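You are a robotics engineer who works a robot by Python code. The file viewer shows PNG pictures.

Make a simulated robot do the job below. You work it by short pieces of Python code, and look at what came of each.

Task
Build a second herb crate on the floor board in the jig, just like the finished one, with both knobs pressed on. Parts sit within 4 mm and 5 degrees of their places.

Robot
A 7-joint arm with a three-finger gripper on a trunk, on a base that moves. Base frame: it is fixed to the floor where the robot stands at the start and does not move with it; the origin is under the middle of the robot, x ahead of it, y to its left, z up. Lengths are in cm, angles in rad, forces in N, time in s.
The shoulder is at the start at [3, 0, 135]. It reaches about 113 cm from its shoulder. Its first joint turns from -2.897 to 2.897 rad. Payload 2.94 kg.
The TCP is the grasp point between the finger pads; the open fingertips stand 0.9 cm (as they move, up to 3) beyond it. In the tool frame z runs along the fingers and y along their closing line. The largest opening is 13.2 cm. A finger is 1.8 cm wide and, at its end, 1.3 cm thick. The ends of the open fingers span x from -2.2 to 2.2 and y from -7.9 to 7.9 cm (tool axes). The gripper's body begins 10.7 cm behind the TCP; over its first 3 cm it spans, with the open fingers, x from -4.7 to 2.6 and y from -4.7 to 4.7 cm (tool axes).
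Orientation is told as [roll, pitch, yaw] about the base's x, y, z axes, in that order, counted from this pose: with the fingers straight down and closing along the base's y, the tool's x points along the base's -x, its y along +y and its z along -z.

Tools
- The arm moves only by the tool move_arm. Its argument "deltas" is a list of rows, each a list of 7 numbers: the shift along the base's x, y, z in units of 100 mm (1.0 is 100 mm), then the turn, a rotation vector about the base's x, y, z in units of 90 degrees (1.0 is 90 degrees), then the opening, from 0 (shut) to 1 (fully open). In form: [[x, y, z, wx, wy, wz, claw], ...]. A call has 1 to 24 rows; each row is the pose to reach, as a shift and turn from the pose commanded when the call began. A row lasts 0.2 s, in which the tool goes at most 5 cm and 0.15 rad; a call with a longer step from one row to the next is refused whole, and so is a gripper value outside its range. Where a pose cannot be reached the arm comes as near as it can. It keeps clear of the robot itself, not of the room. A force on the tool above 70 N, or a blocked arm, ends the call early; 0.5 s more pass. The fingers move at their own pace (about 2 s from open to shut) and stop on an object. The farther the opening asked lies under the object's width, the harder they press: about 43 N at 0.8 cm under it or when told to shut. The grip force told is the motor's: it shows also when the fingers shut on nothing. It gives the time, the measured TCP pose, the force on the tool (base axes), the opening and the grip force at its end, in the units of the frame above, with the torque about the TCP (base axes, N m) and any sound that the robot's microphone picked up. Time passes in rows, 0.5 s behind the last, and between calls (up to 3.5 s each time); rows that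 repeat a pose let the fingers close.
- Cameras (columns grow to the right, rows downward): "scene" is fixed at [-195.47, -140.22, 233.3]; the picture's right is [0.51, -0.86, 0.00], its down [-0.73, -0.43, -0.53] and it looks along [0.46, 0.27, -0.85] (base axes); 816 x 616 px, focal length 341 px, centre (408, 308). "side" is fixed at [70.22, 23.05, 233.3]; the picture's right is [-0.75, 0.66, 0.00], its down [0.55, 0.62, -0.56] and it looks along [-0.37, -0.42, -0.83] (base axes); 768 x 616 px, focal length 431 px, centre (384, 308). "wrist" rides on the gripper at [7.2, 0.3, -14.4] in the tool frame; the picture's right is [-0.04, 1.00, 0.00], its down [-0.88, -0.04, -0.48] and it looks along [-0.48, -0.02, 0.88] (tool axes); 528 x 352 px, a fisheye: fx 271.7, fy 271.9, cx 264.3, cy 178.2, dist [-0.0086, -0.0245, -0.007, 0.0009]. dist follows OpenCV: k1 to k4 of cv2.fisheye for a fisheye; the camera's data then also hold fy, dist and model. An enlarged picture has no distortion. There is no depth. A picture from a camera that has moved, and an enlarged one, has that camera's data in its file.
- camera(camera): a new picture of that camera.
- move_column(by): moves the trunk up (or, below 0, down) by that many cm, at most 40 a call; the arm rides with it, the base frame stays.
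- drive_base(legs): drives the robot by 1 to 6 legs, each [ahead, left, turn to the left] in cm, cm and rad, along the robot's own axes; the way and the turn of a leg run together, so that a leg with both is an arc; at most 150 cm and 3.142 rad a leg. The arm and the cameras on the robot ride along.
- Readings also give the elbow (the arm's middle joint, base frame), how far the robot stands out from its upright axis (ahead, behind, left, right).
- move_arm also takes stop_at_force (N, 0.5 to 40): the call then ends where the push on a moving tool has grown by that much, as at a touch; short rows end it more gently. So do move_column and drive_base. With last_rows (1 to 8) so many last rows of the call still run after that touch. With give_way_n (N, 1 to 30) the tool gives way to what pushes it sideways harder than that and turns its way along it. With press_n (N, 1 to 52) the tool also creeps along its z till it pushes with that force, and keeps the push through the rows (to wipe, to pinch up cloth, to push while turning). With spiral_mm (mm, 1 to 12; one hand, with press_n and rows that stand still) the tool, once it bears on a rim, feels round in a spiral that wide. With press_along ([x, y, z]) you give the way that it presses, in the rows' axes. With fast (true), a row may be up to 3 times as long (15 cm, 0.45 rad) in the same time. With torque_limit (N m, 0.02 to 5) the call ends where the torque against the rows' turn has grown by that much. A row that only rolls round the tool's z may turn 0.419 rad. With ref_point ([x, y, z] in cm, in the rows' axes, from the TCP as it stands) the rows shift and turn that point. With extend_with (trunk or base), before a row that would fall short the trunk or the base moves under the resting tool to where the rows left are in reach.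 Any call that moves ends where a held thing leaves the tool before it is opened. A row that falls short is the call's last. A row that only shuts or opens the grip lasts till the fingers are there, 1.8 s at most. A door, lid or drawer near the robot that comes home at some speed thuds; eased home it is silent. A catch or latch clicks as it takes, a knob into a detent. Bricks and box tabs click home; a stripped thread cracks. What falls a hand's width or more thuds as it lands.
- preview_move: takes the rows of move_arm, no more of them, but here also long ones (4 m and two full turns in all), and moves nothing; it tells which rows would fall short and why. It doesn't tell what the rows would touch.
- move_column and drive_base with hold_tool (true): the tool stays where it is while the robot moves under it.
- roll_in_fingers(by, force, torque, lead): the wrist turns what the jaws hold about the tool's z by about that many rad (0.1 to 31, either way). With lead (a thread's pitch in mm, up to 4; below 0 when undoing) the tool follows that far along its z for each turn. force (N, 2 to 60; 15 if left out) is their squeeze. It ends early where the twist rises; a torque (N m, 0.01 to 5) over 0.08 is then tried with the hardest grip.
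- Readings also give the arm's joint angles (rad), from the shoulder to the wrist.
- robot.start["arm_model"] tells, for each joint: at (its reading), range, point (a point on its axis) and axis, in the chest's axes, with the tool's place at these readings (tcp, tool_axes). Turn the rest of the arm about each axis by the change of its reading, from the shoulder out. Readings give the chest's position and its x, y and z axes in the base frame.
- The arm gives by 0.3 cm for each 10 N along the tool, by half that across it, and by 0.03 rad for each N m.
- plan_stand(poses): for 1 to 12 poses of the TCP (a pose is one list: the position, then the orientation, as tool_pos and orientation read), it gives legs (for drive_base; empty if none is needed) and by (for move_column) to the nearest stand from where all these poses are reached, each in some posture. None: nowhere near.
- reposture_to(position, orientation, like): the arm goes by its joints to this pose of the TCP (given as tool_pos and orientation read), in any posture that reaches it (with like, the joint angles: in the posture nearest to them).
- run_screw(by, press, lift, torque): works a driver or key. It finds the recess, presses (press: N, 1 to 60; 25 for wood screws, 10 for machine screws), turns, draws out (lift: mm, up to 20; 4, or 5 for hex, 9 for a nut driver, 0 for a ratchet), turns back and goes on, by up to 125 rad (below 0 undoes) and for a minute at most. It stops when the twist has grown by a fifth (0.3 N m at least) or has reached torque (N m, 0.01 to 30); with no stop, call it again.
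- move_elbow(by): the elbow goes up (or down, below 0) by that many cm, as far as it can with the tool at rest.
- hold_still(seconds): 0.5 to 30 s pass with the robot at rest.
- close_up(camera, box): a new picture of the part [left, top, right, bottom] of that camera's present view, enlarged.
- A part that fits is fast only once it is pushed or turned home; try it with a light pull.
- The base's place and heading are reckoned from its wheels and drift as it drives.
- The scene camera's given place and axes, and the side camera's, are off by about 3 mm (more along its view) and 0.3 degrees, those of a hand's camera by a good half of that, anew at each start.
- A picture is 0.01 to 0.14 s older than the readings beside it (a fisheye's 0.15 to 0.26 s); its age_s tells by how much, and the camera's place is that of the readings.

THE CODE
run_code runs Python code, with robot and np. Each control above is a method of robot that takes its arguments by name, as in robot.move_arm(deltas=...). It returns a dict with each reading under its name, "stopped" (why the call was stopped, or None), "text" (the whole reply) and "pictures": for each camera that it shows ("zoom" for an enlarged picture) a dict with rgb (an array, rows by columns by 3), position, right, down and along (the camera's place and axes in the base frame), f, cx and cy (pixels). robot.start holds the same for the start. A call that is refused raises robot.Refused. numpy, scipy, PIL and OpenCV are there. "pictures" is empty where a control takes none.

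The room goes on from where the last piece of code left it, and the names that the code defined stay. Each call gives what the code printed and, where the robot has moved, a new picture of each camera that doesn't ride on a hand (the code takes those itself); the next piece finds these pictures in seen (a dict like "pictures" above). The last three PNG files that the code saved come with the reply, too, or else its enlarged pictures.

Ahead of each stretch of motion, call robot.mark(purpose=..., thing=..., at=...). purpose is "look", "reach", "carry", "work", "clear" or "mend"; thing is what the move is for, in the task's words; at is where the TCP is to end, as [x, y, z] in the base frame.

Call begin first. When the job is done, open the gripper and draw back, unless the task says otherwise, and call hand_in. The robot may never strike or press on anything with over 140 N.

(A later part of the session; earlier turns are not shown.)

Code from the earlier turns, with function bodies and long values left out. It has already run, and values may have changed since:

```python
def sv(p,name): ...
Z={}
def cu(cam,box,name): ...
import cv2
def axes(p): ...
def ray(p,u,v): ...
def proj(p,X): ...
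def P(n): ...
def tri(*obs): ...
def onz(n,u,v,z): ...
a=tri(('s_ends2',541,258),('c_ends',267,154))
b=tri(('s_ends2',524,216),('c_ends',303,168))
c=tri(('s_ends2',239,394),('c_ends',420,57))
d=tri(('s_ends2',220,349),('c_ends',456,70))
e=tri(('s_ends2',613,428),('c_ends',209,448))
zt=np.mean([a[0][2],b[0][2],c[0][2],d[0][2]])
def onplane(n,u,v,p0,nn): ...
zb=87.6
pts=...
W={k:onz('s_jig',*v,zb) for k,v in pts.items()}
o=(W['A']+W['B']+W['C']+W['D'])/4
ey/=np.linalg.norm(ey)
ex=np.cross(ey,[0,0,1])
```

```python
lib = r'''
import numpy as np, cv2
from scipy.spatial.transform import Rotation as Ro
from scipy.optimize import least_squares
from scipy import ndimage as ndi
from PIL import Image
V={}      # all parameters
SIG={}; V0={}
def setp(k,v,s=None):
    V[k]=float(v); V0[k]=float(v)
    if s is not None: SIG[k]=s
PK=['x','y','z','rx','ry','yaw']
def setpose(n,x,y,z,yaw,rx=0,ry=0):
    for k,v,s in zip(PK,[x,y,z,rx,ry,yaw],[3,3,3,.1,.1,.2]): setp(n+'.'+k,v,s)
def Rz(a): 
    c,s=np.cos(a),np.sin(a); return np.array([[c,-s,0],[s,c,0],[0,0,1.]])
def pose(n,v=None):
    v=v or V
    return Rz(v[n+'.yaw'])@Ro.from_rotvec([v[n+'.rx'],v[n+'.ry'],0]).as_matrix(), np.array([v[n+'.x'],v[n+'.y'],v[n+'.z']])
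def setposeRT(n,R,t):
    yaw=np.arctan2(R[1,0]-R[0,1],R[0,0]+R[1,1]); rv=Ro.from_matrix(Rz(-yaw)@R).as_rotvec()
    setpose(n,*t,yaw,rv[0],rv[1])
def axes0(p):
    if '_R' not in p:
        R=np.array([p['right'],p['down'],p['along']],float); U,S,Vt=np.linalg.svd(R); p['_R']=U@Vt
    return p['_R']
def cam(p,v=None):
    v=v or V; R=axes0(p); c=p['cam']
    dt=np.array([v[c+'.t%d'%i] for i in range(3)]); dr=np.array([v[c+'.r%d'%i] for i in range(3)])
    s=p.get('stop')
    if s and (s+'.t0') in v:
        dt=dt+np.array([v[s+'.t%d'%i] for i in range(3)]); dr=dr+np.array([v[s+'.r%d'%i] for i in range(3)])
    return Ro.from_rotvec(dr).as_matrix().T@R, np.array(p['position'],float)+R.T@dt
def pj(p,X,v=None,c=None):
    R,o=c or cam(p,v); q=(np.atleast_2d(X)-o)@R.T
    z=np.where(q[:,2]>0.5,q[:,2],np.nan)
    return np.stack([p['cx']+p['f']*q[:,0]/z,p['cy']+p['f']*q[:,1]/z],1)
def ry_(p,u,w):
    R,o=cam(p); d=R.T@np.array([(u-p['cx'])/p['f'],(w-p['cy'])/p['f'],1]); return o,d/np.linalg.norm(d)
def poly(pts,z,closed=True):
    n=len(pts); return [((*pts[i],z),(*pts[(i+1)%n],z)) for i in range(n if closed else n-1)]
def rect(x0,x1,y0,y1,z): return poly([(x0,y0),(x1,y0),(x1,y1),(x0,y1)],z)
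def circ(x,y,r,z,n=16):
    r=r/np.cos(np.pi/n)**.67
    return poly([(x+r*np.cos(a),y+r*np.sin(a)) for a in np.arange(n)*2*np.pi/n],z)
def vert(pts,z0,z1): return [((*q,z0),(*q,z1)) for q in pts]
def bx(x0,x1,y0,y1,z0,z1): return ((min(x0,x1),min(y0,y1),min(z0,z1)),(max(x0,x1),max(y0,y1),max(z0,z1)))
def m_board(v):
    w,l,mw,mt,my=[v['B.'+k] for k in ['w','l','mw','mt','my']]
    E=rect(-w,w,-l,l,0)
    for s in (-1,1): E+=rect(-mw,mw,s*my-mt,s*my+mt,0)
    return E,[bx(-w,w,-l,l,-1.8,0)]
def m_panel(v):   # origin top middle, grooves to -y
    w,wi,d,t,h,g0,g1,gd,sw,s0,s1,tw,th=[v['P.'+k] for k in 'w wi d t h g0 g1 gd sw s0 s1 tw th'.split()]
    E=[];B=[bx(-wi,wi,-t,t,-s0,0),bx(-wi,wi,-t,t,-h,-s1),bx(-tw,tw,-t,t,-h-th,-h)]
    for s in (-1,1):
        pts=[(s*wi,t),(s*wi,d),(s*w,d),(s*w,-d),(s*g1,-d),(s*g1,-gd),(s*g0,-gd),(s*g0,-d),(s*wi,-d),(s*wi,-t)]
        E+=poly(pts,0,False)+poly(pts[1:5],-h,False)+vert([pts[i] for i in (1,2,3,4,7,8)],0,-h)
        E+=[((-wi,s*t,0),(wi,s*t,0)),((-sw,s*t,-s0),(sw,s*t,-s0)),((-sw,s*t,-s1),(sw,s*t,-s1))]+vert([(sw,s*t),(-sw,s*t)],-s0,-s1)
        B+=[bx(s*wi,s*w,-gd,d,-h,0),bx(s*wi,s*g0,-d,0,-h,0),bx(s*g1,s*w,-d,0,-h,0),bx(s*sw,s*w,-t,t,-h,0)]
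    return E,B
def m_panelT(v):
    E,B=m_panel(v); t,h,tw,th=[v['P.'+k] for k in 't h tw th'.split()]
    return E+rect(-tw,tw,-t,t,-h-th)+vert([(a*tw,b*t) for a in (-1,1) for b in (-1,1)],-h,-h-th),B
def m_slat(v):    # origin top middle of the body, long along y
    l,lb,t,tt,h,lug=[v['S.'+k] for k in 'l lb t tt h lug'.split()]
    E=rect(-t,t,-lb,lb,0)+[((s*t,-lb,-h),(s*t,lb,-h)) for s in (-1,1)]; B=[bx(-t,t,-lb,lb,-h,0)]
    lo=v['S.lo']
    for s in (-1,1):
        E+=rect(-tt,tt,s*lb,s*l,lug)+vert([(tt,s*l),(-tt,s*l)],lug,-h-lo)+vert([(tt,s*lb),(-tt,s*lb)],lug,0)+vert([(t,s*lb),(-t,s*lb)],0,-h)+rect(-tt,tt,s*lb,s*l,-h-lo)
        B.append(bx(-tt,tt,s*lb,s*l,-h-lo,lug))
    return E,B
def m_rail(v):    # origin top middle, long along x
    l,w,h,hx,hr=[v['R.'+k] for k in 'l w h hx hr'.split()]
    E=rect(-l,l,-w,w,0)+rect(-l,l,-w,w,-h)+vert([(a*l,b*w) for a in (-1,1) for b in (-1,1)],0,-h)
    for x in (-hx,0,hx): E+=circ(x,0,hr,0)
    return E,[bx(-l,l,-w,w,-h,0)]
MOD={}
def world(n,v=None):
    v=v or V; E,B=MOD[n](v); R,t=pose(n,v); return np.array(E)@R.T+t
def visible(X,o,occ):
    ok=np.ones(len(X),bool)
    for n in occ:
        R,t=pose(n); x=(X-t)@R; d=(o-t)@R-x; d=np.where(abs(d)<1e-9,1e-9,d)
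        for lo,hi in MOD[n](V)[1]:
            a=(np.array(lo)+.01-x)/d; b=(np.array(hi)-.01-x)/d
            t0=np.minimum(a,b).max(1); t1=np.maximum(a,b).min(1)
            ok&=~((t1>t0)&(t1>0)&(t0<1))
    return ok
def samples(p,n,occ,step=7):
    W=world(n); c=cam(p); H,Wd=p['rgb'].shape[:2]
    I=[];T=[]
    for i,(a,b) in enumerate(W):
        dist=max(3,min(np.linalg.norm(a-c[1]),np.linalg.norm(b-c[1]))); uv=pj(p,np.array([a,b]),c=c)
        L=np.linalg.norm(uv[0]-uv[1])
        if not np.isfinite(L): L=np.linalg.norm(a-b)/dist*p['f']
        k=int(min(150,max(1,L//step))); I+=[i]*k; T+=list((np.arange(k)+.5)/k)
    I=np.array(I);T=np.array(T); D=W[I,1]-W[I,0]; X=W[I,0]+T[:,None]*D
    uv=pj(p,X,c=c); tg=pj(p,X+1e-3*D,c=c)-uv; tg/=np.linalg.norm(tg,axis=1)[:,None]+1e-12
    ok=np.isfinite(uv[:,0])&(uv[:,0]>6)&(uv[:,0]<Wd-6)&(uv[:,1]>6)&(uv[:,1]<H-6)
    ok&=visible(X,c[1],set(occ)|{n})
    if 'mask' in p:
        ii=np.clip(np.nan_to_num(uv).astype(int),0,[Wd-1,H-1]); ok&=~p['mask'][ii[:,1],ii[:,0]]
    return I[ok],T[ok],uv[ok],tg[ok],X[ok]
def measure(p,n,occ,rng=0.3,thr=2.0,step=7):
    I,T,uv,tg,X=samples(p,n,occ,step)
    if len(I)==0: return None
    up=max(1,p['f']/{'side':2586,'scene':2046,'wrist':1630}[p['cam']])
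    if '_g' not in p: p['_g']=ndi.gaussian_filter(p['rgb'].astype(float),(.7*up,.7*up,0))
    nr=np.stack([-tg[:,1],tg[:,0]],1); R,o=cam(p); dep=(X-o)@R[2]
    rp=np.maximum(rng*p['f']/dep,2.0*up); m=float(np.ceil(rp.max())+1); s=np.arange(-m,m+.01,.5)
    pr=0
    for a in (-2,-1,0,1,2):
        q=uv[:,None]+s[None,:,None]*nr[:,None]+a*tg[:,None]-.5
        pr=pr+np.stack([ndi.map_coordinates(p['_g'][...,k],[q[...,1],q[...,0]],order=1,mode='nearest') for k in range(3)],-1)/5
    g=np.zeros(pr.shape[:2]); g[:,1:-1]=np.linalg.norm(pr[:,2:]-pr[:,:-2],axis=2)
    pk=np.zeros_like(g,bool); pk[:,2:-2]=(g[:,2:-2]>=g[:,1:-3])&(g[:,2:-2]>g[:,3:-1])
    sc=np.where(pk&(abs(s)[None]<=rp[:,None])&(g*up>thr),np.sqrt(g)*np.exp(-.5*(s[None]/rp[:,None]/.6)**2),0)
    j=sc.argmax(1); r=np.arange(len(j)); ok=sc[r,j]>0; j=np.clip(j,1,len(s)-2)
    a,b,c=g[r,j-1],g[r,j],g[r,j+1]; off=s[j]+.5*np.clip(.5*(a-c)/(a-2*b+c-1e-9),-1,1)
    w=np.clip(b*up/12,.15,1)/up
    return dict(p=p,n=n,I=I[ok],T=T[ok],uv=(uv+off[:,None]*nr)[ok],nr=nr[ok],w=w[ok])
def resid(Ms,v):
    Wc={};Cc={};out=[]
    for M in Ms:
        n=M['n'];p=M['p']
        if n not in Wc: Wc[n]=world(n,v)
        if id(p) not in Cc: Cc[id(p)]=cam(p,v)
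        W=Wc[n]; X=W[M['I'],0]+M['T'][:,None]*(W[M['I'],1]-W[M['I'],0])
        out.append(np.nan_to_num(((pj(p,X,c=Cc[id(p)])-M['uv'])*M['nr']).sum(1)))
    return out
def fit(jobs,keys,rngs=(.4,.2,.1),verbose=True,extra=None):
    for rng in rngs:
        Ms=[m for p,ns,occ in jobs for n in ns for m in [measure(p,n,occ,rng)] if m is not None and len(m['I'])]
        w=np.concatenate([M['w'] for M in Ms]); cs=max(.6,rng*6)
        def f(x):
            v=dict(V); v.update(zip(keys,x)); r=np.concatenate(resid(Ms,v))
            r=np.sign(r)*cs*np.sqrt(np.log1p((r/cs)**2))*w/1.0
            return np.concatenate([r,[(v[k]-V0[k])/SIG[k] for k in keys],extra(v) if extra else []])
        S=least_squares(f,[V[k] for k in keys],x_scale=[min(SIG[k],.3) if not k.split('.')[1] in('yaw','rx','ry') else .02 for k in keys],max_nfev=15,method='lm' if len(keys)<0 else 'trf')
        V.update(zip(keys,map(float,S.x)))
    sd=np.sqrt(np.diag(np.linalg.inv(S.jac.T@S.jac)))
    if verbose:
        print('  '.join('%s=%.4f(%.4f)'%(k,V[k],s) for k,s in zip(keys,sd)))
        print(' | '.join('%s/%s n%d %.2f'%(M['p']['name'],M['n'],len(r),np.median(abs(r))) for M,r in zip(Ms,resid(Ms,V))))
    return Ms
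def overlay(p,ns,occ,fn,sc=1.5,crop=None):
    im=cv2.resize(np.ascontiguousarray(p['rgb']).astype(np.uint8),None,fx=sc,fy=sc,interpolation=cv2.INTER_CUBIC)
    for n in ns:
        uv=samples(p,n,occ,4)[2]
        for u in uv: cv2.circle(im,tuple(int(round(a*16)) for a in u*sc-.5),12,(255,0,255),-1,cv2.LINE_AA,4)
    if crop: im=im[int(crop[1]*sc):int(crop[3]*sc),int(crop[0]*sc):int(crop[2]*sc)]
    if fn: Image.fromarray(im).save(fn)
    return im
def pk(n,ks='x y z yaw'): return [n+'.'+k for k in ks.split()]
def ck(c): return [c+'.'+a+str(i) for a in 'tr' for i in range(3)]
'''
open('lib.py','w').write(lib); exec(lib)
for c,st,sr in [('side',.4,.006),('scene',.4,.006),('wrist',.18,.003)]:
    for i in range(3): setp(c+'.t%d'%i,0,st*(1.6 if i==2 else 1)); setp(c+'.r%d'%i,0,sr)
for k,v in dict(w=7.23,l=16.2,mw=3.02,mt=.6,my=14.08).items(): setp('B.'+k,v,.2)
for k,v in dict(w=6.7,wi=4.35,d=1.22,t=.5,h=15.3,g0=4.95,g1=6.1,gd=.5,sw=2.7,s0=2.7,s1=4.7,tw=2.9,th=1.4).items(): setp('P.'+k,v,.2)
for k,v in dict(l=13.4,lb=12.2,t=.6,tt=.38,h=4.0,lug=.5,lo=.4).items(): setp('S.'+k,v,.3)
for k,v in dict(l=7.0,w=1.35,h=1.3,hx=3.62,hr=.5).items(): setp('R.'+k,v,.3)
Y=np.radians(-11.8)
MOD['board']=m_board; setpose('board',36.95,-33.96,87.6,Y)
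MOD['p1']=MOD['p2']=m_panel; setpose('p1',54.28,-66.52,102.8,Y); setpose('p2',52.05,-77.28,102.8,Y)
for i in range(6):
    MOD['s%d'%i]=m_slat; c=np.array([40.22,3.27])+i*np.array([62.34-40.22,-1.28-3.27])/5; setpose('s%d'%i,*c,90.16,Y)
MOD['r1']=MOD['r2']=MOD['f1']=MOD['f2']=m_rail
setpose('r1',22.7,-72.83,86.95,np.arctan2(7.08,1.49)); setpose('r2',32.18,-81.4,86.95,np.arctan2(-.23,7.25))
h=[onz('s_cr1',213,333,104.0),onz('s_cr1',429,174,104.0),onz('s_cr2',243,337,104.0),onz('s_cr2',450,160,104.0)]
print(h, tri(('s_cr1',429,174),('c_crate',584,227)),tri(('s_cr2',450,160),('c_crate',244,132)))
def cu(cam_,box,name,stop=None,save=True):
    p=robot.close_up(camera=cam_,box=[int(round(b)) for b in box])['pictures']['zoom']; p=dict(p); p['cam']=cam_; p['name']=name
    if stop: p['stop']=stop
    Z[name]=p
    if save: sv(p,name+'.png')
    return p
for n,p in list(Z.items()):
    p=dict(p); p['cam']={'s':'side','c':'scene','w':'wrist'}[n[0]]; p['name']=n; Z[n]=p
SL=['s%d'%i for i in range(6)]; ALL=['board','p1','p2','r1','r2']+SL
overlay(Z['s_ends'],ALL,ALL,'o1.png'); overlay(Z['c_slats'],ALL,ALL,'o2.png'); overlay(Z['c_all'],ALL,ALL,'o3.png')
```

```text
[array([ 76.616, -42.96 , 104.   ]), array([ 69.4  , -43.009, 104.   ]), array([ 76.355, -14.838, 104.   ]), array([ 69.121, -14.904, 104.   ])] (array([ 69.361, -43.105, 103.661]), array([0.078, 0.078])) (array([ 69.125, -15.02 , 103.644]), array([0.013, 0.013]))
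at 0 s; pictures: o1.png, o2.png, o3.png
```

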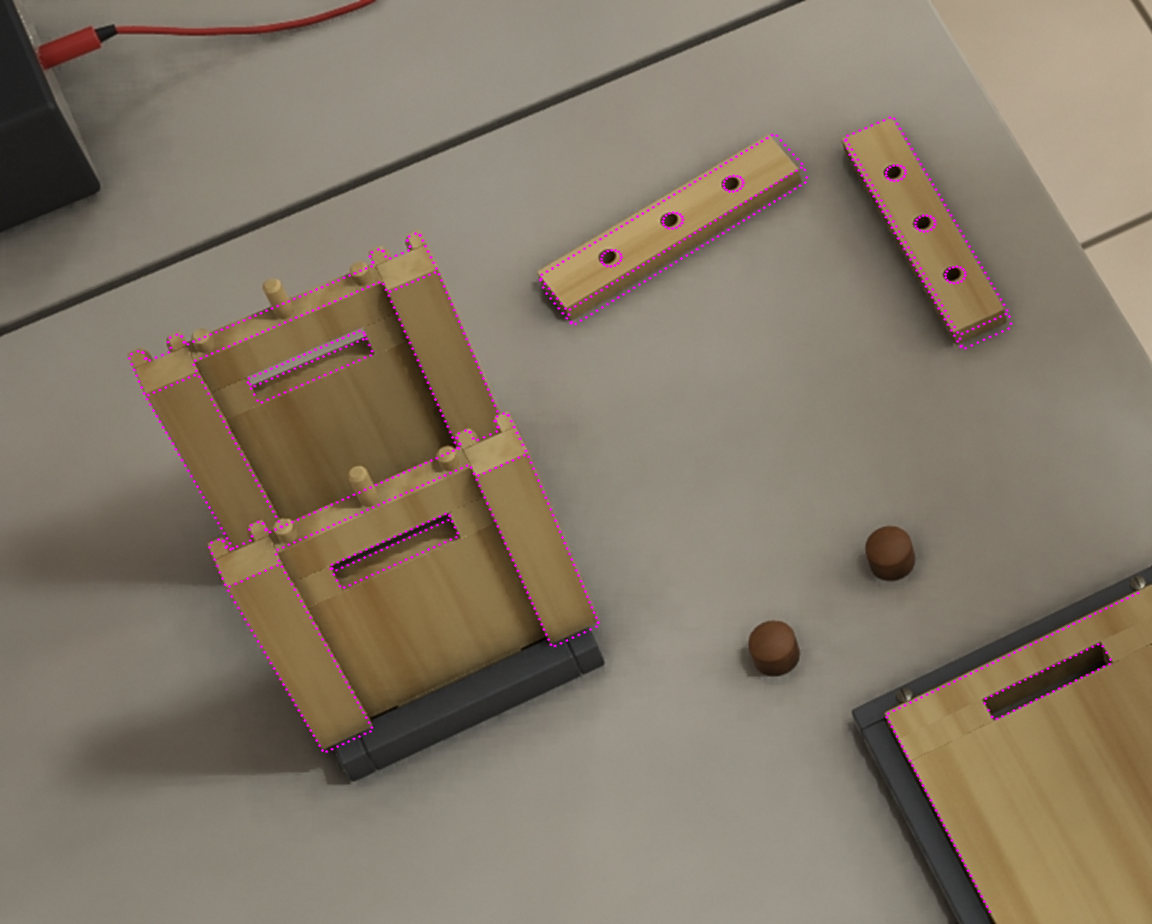

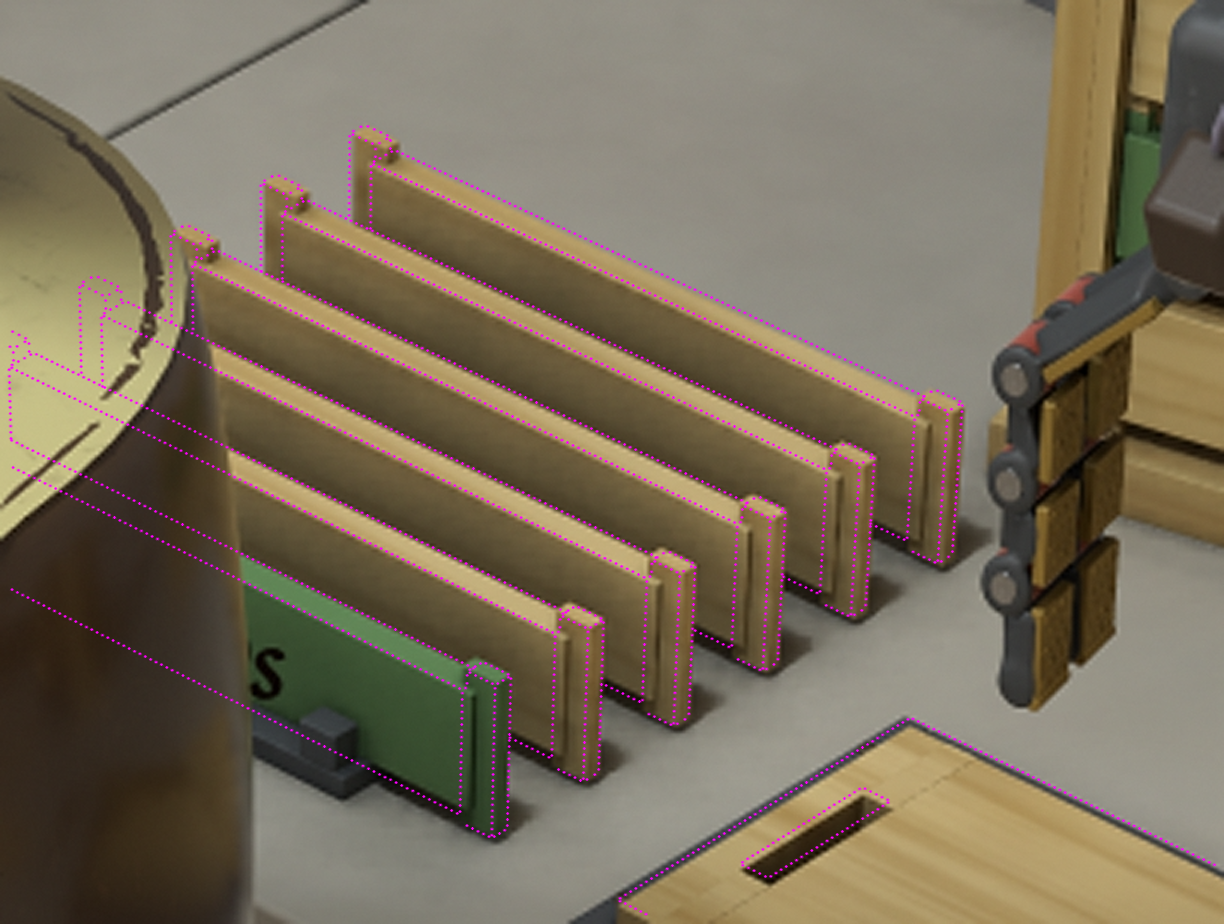

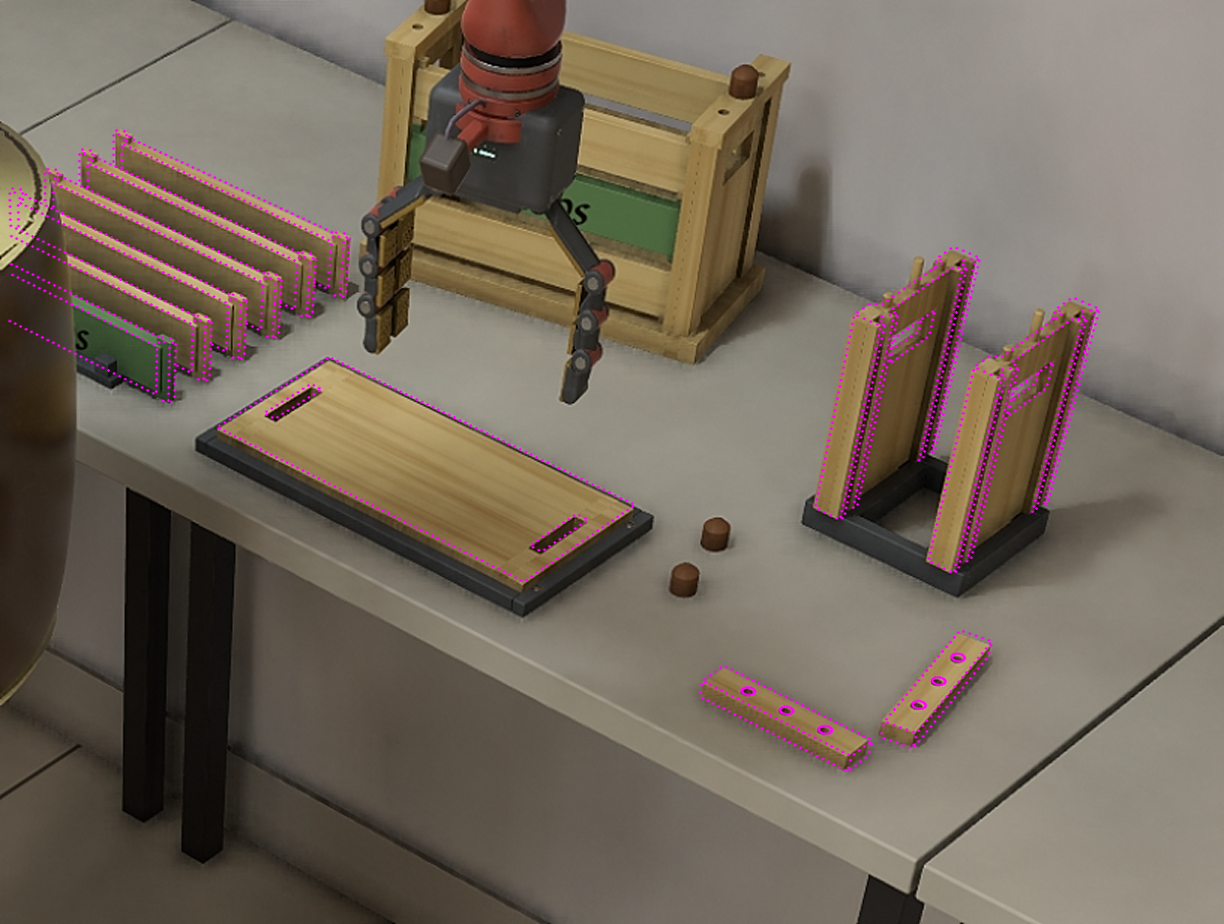

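```python
def pmask(p,*polys):
    m=np.zeros(p['rgb'].shape[:2],np.uint8)
    for q in polys: cv2.fillPoly(m,[np.array(q,np.int32)],1)
    p['mask']=m>0
pmask(Z['c_slats'],[(0,30),(110,120),(135,180),(180,420),(180,616),(0,616)])
pmask(Z['c_all'],[(0,70),(45,120),(55,300),(0,480)])
setp('R.l',6.8,.2);setp('R.w',1.25,.2);setp('R.h',1.0,.2);setp('R.hr',.46,.1);setp('S.lb',12.35,.2);setp('S.t',.5,.2);setp('S.tt',.33,.2)
setpose('f1',73.0,-43.05,103.65,0.005); setpose('f2',72.74,-14.95,103.65,0.008)
cu('side',[205,390,335,530],'s_fin',save=False)
pmask(Z['c_crate'],[(290,0),(440,0),(460,560),(180,500),(250,200),(290,180)])
FIX=[(Z['s_ends'],['p1','p2','r1','r2'],ALL),(Z['s_jig'],['board'],ALL),(Z['s_slats'],SL,ALL),(Z['s_fin'],['f1','f2'],[]),
     (Z['c_all'],['board','p1','p2','r1','r2'],ALL),(Z['c_slats'],SL,ALL),(Z['c_crate'],['f1','f2'],[])]
DIM=[k for k in V if k[:2] in('B.','P.','S.','R.')]
keys=sum([pk(n) for n in ALL+['f1','f2']],[])+ck('side')+ck('scene')
import time;t=time.time()
fit(FIX,keys,rngs=(.4,),verbose=False); print(time.time()-t)
Ms=fit(FIX,keys+DIM,rngs=(.25,.15)); print(time.time()-t)
overlay(Z['s_ends2'],ALL,ALL,'o1.png'); overlay(Z['c_slats'],ALL,ALL,'o2.png'); overlay(Z['c_ends'],ALL,ALL,'o3.png')
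print(robot.plan_stand(poses=[[52,-77.3,100,0,0,Y],[52,-77.3,110,0,0,Y],[62.3,-1.3,90,0,0,Y+1.57],[31.5,-33,92,0,0,Y+1.57],[31.5,-33,112,0,0,Y+1.57],[32,-81,88,0,0,0],[34,-47.7,105,0,0,Y+3.14]])['text'])
```

```text
1.9640135765075684
board.x=36.6763(0.3506)  board.y=-33.5533(0.3407)  board.z=87.3354(0.4238)  board.yaw=-0.2099(0.0020)  p1.x=53.8558(0.3725)  p1.y=-66.0344(0.3528)  p1.z=102.5258(0.4184)  p1.yaw=-0.2096(0.0026)  p2.x=51.5638(0.3749)  p2.y=-76.8337(0.3525)  p2.z=102.4968(0.4199)  p2.yaw=-0.2069(0.0027)  r1.x=22.4225(0.3503)  r1.y=-72.3756(0.3275)  r1.z=86.6909(0.4250)  r1.yaw=1.3598(0.0030)  r2.x=31.8645(0.3627)  r2.y=-80.9744(0.3378)  r2.z=86.6473(0.4307)  r2.yaw=-0.0483(0.0030)  s0.x=39.9873(0.3584)  s0.y=3.6628(0.3630)  s0.z=90.1373(0.4208)  s0.yaw=-0.2099(0.0022)  s1.x=44.4035(0.3621)  s1.y=2.7244(0.3660)  s1.z=90.1119(0.4233)  s1.yaw=-0.2099(0.0021)  s2.x=48.8141(0.3660)  s2.y=1.7774(0.3692)  s2.z=90.0864(0.4261)  s2.yaw=-0.2100(0.0021)  s3.x=53.2296(0.3701)  s3.y=0.8359(0.3726)  s3.z=90.0594(0.4291)  s3.yaw=-0.2100(0.0021)  s4.x=57.6419(0.3743)  s4.y=-0.1015(0.3758)  s4.z=90.0332(0.4322)  s4.yaw=-0.2105(0.0021)  s5.x=62.0607(0.3789)  s5.y=-1.0340(0.3794)  s5.z=90.0004(0.4356)  s5.yaw=-0.2110(0.0020)  f1.x=72.6542(0.3859)  f1.y=-42.7558(0.3718)  f1.z=103.5050(0.4266)  f1.yaw=0.0057(0.0028)  f2.x=72.4978(0.3852)  f2.y=-14.6533(0.3785)  f2.z=103.5494(0.4271)  f2.yaw=0.0062(0.0025)  side.t0=-0.0463(0.3574)  side.t1=0.0976(0.3428)  side.t2=0.3324(0.4675)  side.r0=-0.0015(0.0012)  side.r1=0.0037(0.0012)  side.r2=0.0017(0.0018)  scene.t0=0.0673(0.3824)  scene.t1=-0.1041(0.3703)  scene.t2=-0.4433(0.4992)  scene.r0=-0.0010(0.0012)  scene.r1=-0.0032(0.0011)  scene.r2=0.0018(0.0017)  B.w=7.2323(0.0157)  B.l=16.2486(0.0336)  B.mw=3.0262(0.0231)  B.mt=0.6268(0.0097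)  B.my=14.0366(0.0297)  P.w=6.6947(0.0158)  P.wi=4.3054(0.0118)  P.d=1.2124(0.0111)  P.t=0.5914(0.0101)  P.h=15.0258(0.0563)  P.g0=4.9659(0.0359)  P.g1=6.1009(0.0242)  P.gd=0.3564(0.0278)  P.sw=2.6948(0.0236)  P.s0=2.5256(0.0316)  P.s1=4.7374(0.0289)  P.tw=2.9000(0.2000)  P.th=1.4000(0.2000)  S.l=13.4685(0.0310)  S.lb=12.5679(0.0320)  S.t=0.5954(0.0030)  S.tt=0.3246(0.0083)  S.h=3.7781(0.0354)  S.lug=0.6083(0.0246)  S.lo=0.5205(0.0522)  R.l=6.8236(0.0171)  R.w=1.4084(0.0056)  R.h=1.1879(0.0179)  R.hx=3.6103(0.0114)  R.hr=0.4228(0.0058)
s_ends/p1 n196 0.32 | s_ends/p2 n179 0.38 | s_ends/r1 n129 0.17 | s_ends/r2 n135 0.09 | s_jig/board n253 0.07 | s_slats/s0 n169 0.16 | s_slats/s1 n171 0.14 | s_slats/s2 n170 0.15 | s_slats/s3 n175 0.18 | s_slats/s4 n175 0.17 | s_slats/s5 n179 0.29 | s_fin/f1 n135 0.08 | s_fin/f2 n148 0.15 | c_all/board n112 0.27 | c_all/p1 n216 0.45 | c_all/p2 n218 0.46 | c_all/r1 n102 0.10 | c_all/r2 n93 0.18 | c_slats/s0 n108 0.35 | c_slats/s1 n119 0.13 | c_slats/s2 n143 0.14 | c_slats/s3 n168 0.19 | c_slats/s4 n189 0.23 | c_slats/s5 n188 0.19 | c_crate/f1 n102 0.50 | c_crate/f2 n80 0.24
7.787800312042236
legs: [[0.0, -30.0, 0.0]]
by: 0.0
at 0 s; pictures: scene, side, o1.png, o2.png, o3.png
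```

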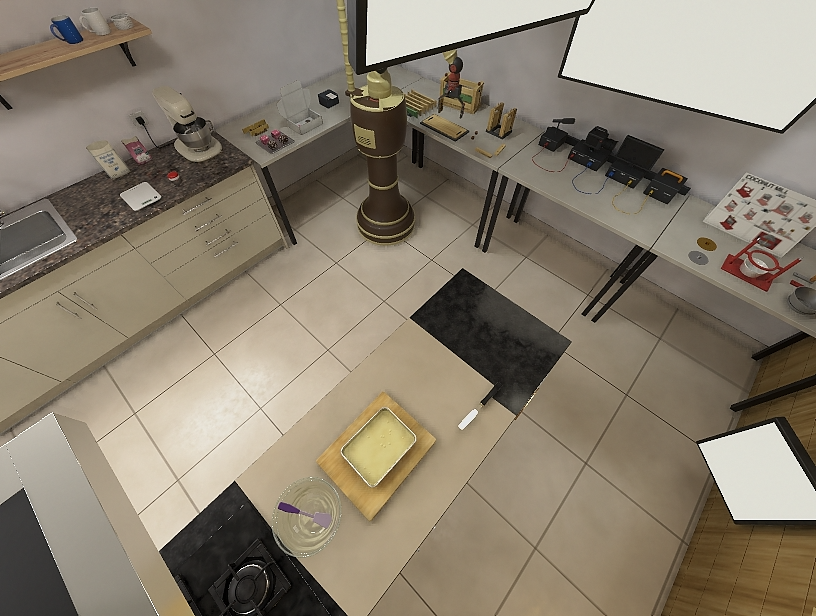

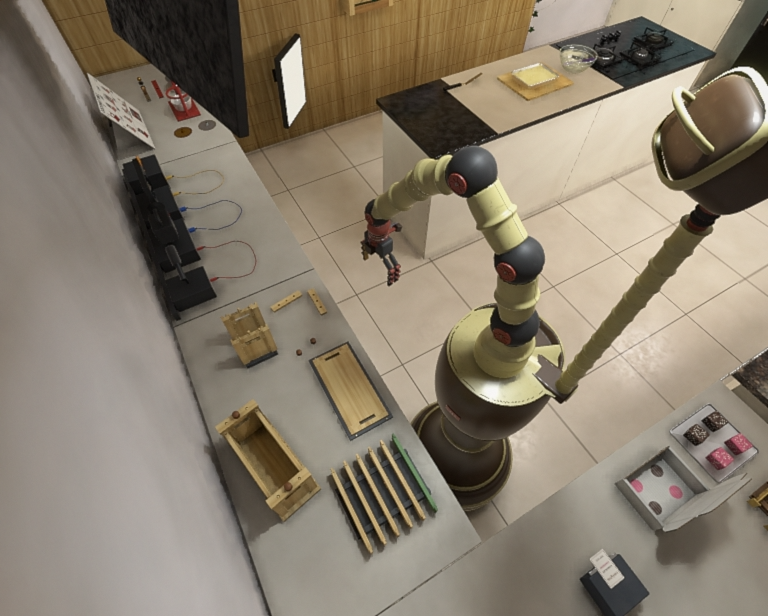

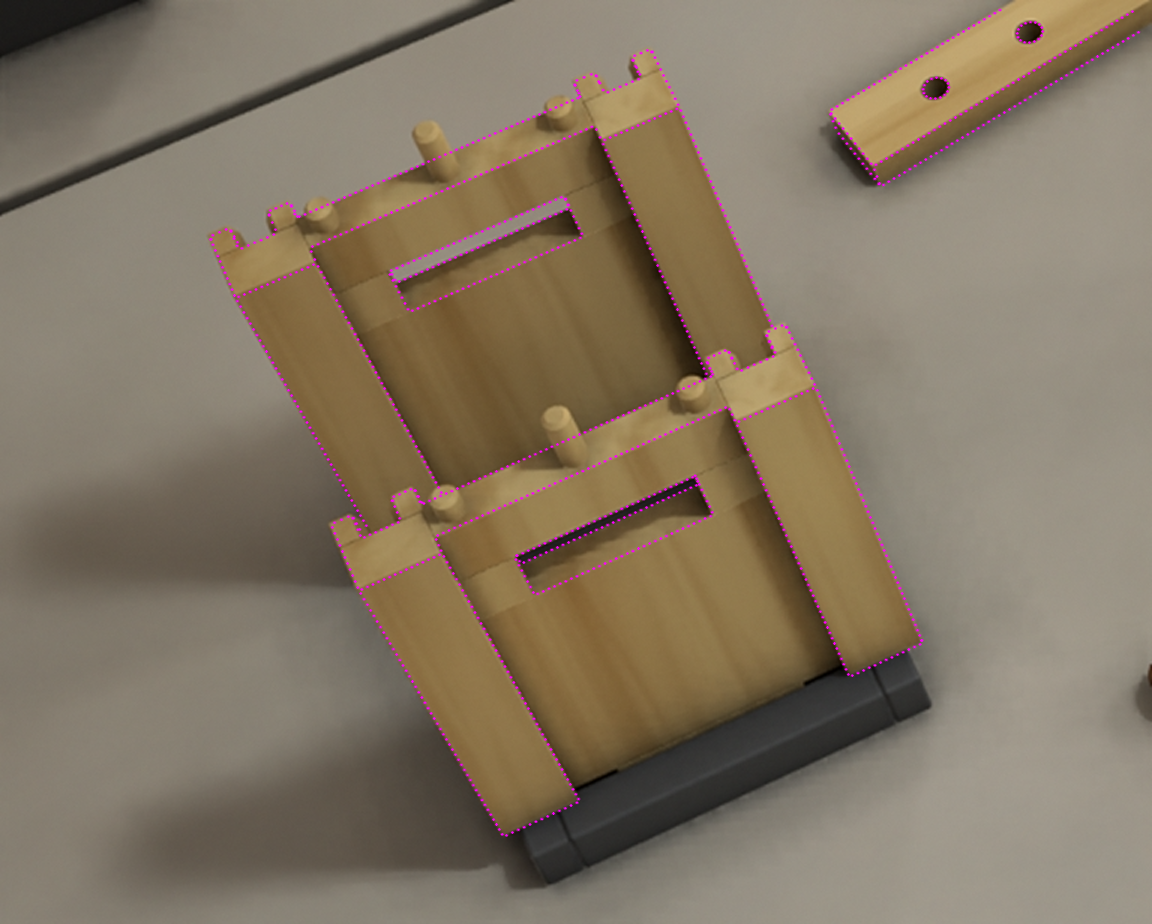

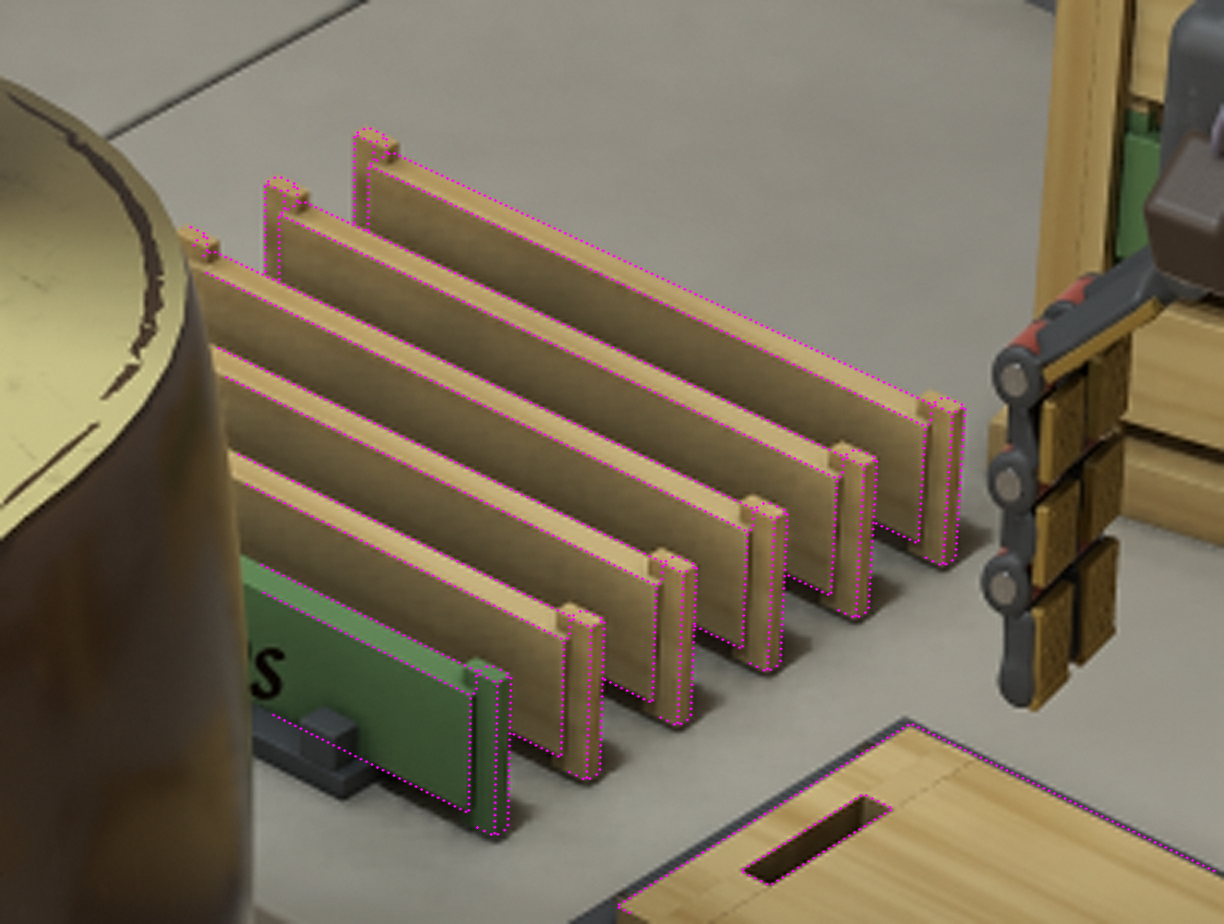

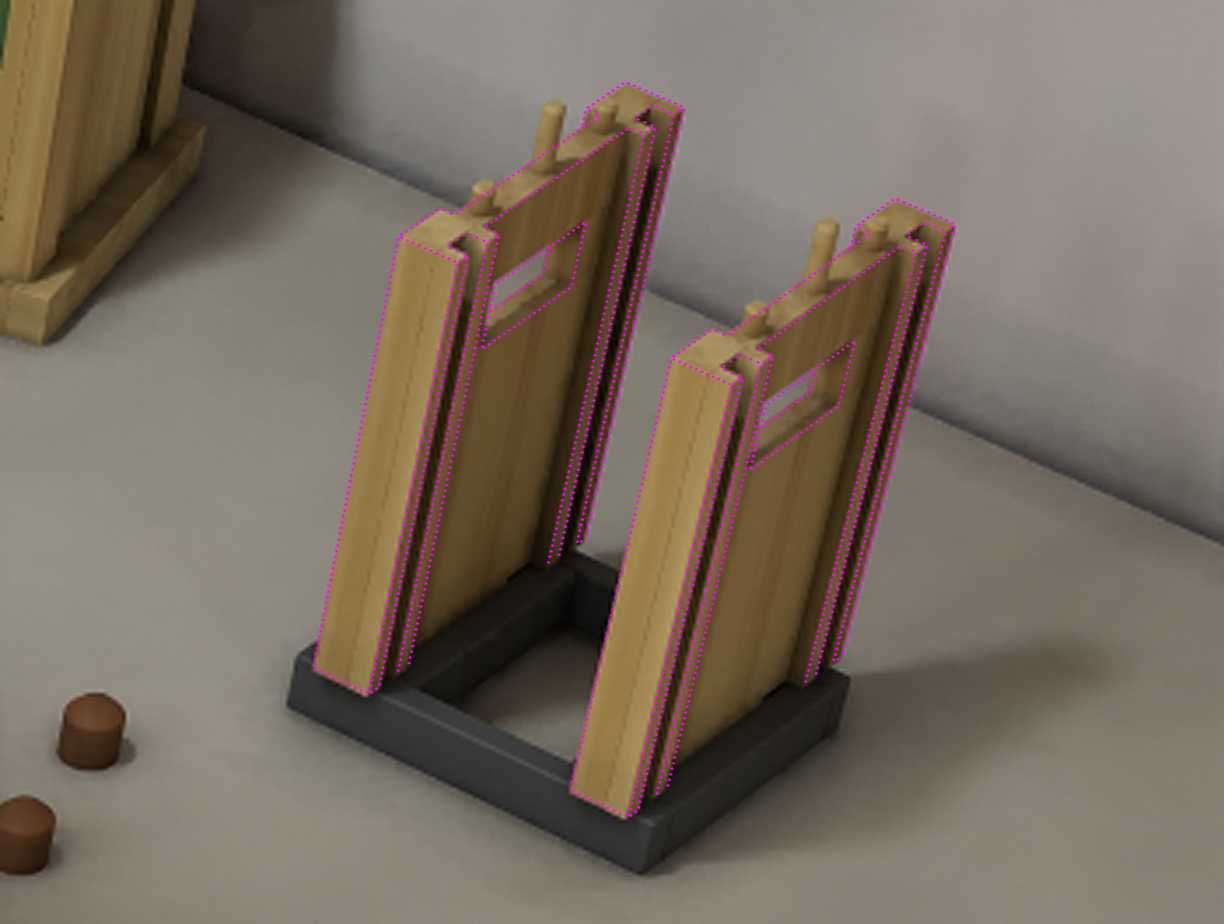

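```python
S0=robot.start['pictures']
for uv in [(560,78),(357,72),(781,131),(591,10)]:
    print(uv,tri((S0['side'],246,136),(S0['scene'],*uv)))
lib2=r'''
R0=np.diag([-1.,1,-1])
LAST={}
def note(r,quiet=False):
    LAST.clear(); LAST.update(r)
    if not quiet:
        print('t',r['time_s'],'pos',r['tool_pos'],'ori',r['orientation'],'F',r['wrist_force'],'T',r['wrist_torque'],'grip',r['grip_width'],r['finger_force'],'stop:',r['stopped'])
        known=('time_s','tool_pos','orientation','wrist_force:','wrist_torque:','grip_width','finger_force','joint angles','elbow','trunk','robot x','stands','chest')
        ex=[l for l in r['text'].split('\n') if l.strip() and not l.startswith(known)]
        if ex: print('   ',ex)
    return r
def cur():
    return np.array(LAST['tool_pos'],float), Ro.from_euler('xyz',LAST['orientation']).as_matrix()
def wrap(a): return (a+np.pi)%(2*np.pi)-np.pi
GR=[1.0]
def path(wps,R1=None,turn=None,g=None,rad=4,vmax=4.6,wmax=.14,rot=(0,1),gw=(0,.7),nmin=2,hold=0,ease=.25):
    # rounded polyline from the measured pose; turn = signed yaw change hint
    p0,Rc=cur(); Pw=[p0]+[np.array(w,float) for w in wps]; pts=[Pw[0]]
    for i in range(1,len(Pw)-1):
        a,b,c=Pw[i-1:i+2]; la,lc=np.linalg.norm(a-b),np.linalg.norm(c-b)
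        ra=min(rad,la*(.9 if i==1 else .5)); rc=min(rad,lc*(.9 if i==len(Pw)-2 else .5))
        A=b+(a-b)/la*ra; C=b+(c-b)/lc*rc
        pts+=[(1-t)**2*A+2*t*(1-t)*b+t*t*C for t in np.linspace(0,1,12)]
    pts=np.array(pts+[Pw[-1]]); s=np.r_[0,np.cumsum(np.linalg.norm(np.diff(pts,axis=0),axis=1))]+np.arange(len(pts))*1e-9; L=s[-1]
    D=(R1 if R1 is not None else Rc)@Rc.T
    dy=np.arctan2(D[1,0]-D[0,1],D[0,0]+D[1,1])
    if turn is not None: dy=turn+wrap(dy-turn)
    tl=Ro.from_matrix(D@Rz(-dy)).as_rotvec()
    g0=GR[0]; g=g0 if g is None else g
    for n in range(nmin,90):
        tt=(np.arange(n)+.5)/n; vv=np.minimum(1,np.minimum(tt,1-tt)/ease+.12); u=np.cumsum(vv)/vv.sum()
        ur=np.clip((u-rot[0])/(rot[1]-rot[0]),0,1)
        if np.diff(np.r_[0,u]).max()*L<=vmax and np.diff(np.r_[0,ur]).max()*np.hypot(dy,np.linalg.norm(tl))<=wmax: break
    X=np.stack([np.interp(u*L,s,pts[:,k]) for k in range(3)],1)-p0
    ug=np.clip((u-gw[0])/(gw[1]-gw[0]),0,1)
    out=[(X[i],Ro.from_rotvec(tl*ur[i]).as_matrix()@Rz(dy*ur[i]),g0+(g-g0)*ug[i]) for i in range(n)]
    return out+[out[-1]]*hold
def torows(pp,base=None):
    x0,Rb=(np.zeros(3),np.eye(3)) if base is None else base[:2]
    return [[*map(float,(x-x0)/10),*map(float,Ro.from_matrix(R@Rb.T).as_rotvec()/(np.pi/2)),float(np.clip(g,0,1))] for x,R,g in pp]
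def run(pp,quiet=False,**kw):
    k=int(np.ceil(len(pp)/24)); m=int(np.ceil(len(pp)/k)); base=None
    for i in range(0,len(pp),m):
        ch=pp[i:i+m]; r=note(robot.move_arm(deltas=torows(ch,base),**kw),quiet); base=ch[-1]; GR[0]=ch[-1][2]
        if r['stopped']: break
    return r
def mark(purpose,thing,at): robot.mark(purpose=purpose,thing=thing,at=[round(float(a),2) for a in at])
'''
open('lib2.py','w').write(lib2); exec(lib2)
note(robot.start)
sh=np.array([-3,-20,0])
p0,Rc=cur()
Y=-0.21
tg=[([51.6,-76.8,112],Y),([51.6,-76.8,100],Y),([51.6,-76.8,108],Y),([42,-62,108],Y-1.57),([33.8,-47.3,106],Y-3.14),([33.8,-47.3,100],Y-3.14),([33.8,-47.3,112],Y-3.14),([62,-1,100],Y-1.57),([62,-1,90],Y-1.57),([31.3,-32.4,110],Y-1.57),([31.3,-32.4,91],Y-1.57),([31.3,-32.4,110],Y-1.57),([32,-81,88],0),([22,-72,88],-1.78),([39.6,-19.8,106],Y)]
rows=[[*((np.array(x)-sh-p0)/10),0,0,y/(np.pi/2),1] for x,y in tg]
print(robot.preview_move(deltas=[[float(a) for a in r] for r in rows])['text'])
```

```text
(560, 78) (array([  18.371, -107.398,  144.183]), array([0.218, 0.218]))
(357, 72) (array([  7.47 , -30.08 , 159.595]), array([45.305, 45.305]))
(781, 131) (array([  -1.099, -185.352,  127.633]), array([30.331, 30.331]))
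(591, 10) (array([  26.824, -101.876,  161.365]), array([11.443, 11.443]))
t 0.0 pos [7.66, -50.78, 115.14] ori [0.003, 0.0, 0.0] F [-0.6, 0.2, -0.1] T [0.02, 0.03, 0.01] grip 13.22 0.2 stop: None
every row is in reach
at 0 s; pictures: scene, side
```

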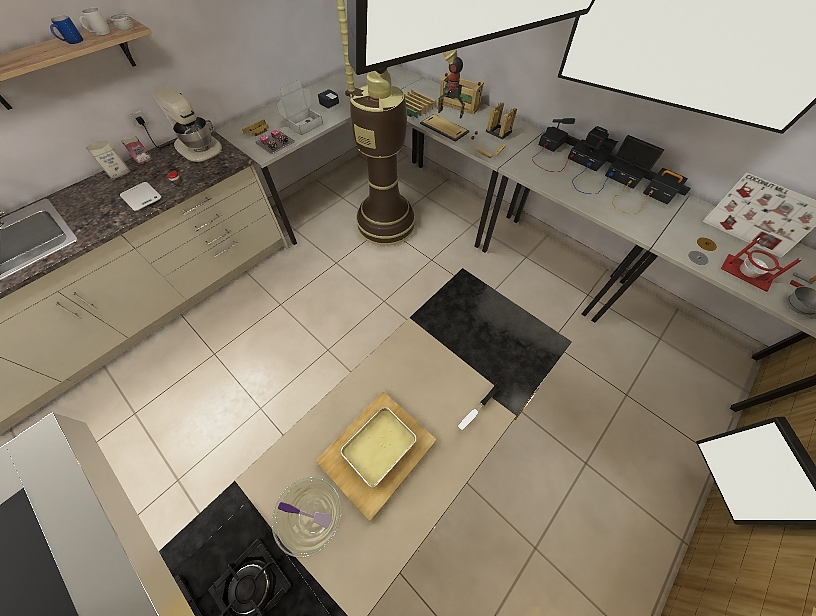

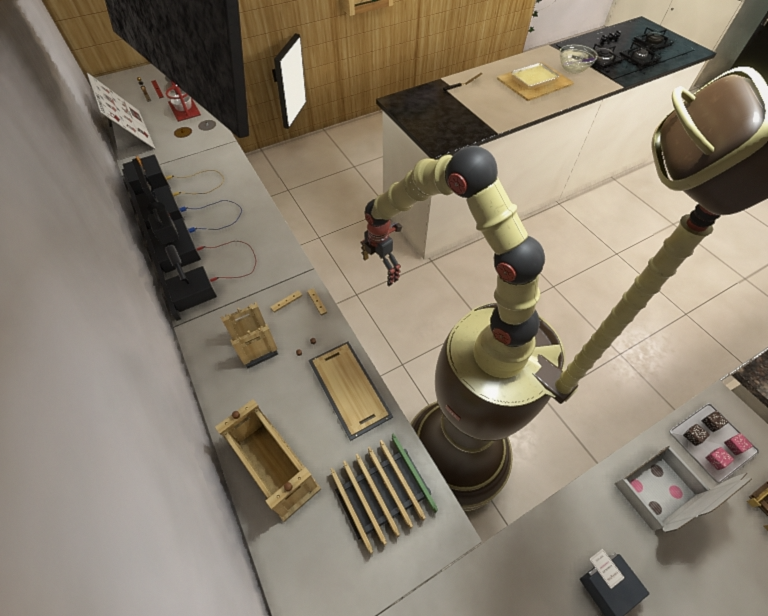

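```python
mark('reach','first end panel',[4.7,-70.8,115.1])
r=note(robot.drive_base(legs=[[-3.0,-20.0,0.0]])); print(r['text'])
NS=[0]
def wshot(name):
    p=dict(robot.camera(camera='wrist')['pictures']['wrist']); p['cam']='wrist'; p['name']=name; Z[name]=p
    Image.fromarray(cv2.resize(p['rgb'].astype(np.uint8),None,fx=2,fy=2,interpolation=cv2.INTER_CUBIC)).save(name+'.png'); return p
p=wshot('w1'); print({k:v for k,v in p.items() if k!='rgb'})
```

```text
t 2.5 pos [4.71, -70.7, 115.15] ori [0.005, 0.0, 0.0] F [0.2, -0.3, 0.0] T [0.02, 0.0, -0.02] grip 13.22 0.1 stop: None
time_s: 2.5
tool_pos: [4.71, -70.7, 115.15]
orientation: [0.005, 0.0, 0.0]
wrist_force: [0.2, -0.3, 0.0]
wrist_torque: [0.02, 0.0, -0.02]
grip_width: 13.22
finger_force: 0.1
joint angles: [1.478, 0.232, 0.414, 1.833, -0.002, 0.663, -1.478]
elbow: [2.15, -41.39, 172.26]
trunk travel left (down, up): [-41.4, 12.6]
robot x, y, heading: [-3.28, -19.44, -0.0]
stands out: [27.0, 28.3, 27.0, 59.7]
chest position: [-2.91, -20.3, 134.96]
chest axes: [[1.0, 0.0008, -0.0008], [-0.0008, 1.0, 0.0035], [0.0008, -0.0035, 1.0]]
{'position': array([ -2.43, -70.31, 129.49]), 'right': array([0.042, 0.999, 0.003]), 'down': array([ 0.88 , -0.039,  0.474]), 'along': array([ 0.474, -0.017, -0.88 ]), 'f': 271.7, 'cx': 264.3, 'cy': 178.2, 'fy': 271.9, 'dist': array([-0.009, -0.025, -0.007,  0.001]), 'model': 'fisheye', 'age_s': 0.22, 'cam': 'wrist', 'name': 'w1'}
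at 3 s; pictures: scene, side, w1.png
```

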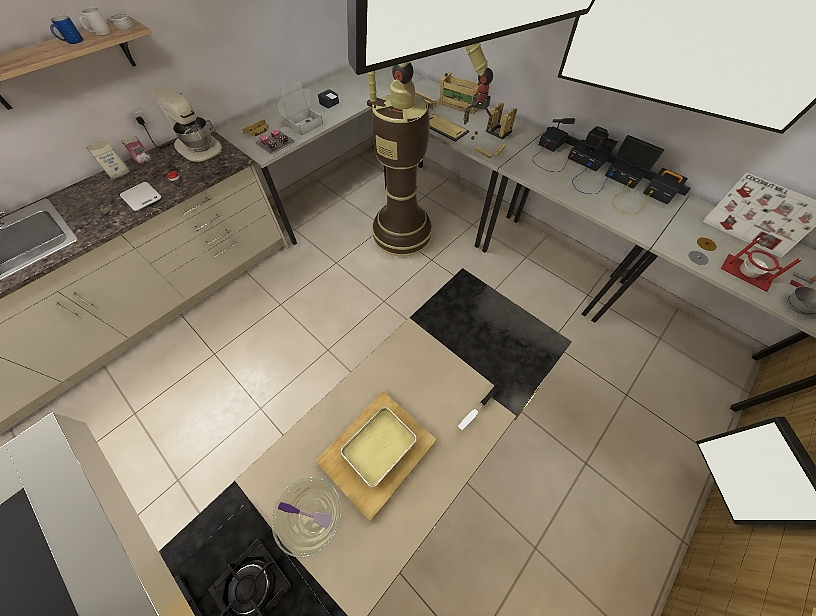

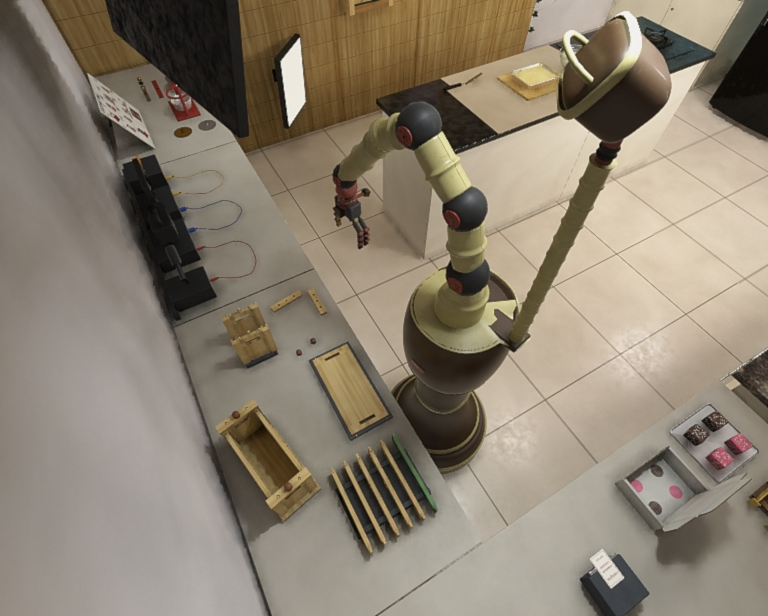

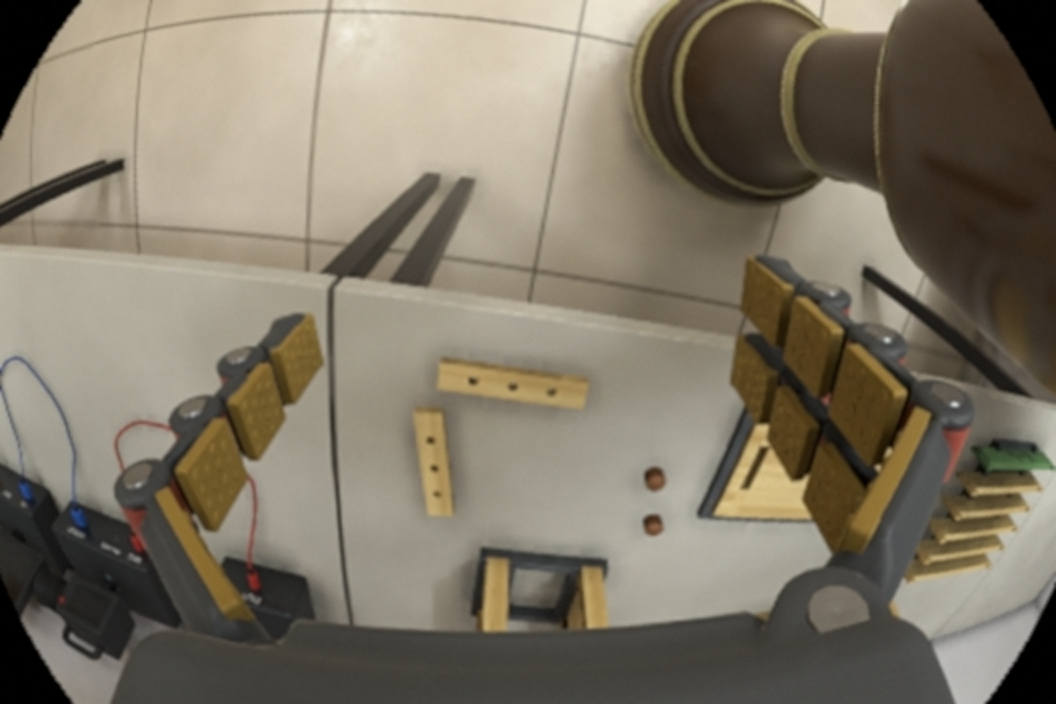

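```python
cu('scene',[432,68,490,120],'c_crate2')
cu('wrist',[195,165,305,270],'w1a',stop='k1')
cu('wrist',[300,190,410,290],'w1b',stop='k1')
cu('wrist',[225,255,315,325],'w1c',stop='k1',save=False)
cu('side',[320,170,385,260],'s_g1',save=False)
cu('scene',[455,80,510,135],'c_g1',save=False)
for n in ['w1a','w1b','w1c']: print({k:(v.tolist() if hasattr(v,'tolist') else v) for k,v in Z[n].items() if k!='rgb'})
```

```text
{'position': [-2.43, -70.31, 129.49], 'right': [0.0423, 0.9991, 0.0033], 'down': [0.8797, -0.0388, 0.474], 'along': [0.4737, -0.0172, -0.8805], 'f': 1229.6, 'cx': 334.4, 'cy': 72.8, 'age_s': 0.22, 'cam': 'wrist', 'name': 'w1a', 'stop': 'k1'}
{'position': [-2.43, -70.31, 129.49], 'right': [0.0423, 0.9991, 0.0033], 'down': [0.8797, -0.0388, 0.474], 'along': [0.4737, -0.0172, -0.8805], 'f': 1029.1, 'cx': -136.3, 'cy': -13.1, 'age_s': 0.22, 'cam': 'wrist', 'name': 'w1b', 'stop': 'k1'}
{'position': [-2.43, -70.31, 129.49], 'right': [0.0423, 0.9991, 0.0033], 'down': [0.8797, -0.0388, 0.474], 'along': [0.4737, -0.0172, -0.8805], 'f': 1410.7, 'cx': 229.5, 'cy': -372.7, 'age_s': 0.22, 'cam': 'wrist', 'name': 'w1c', 'stop': 'k1'}
at 3 s; pictures: c_crate2.png, w1a.png, w1b.png
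```

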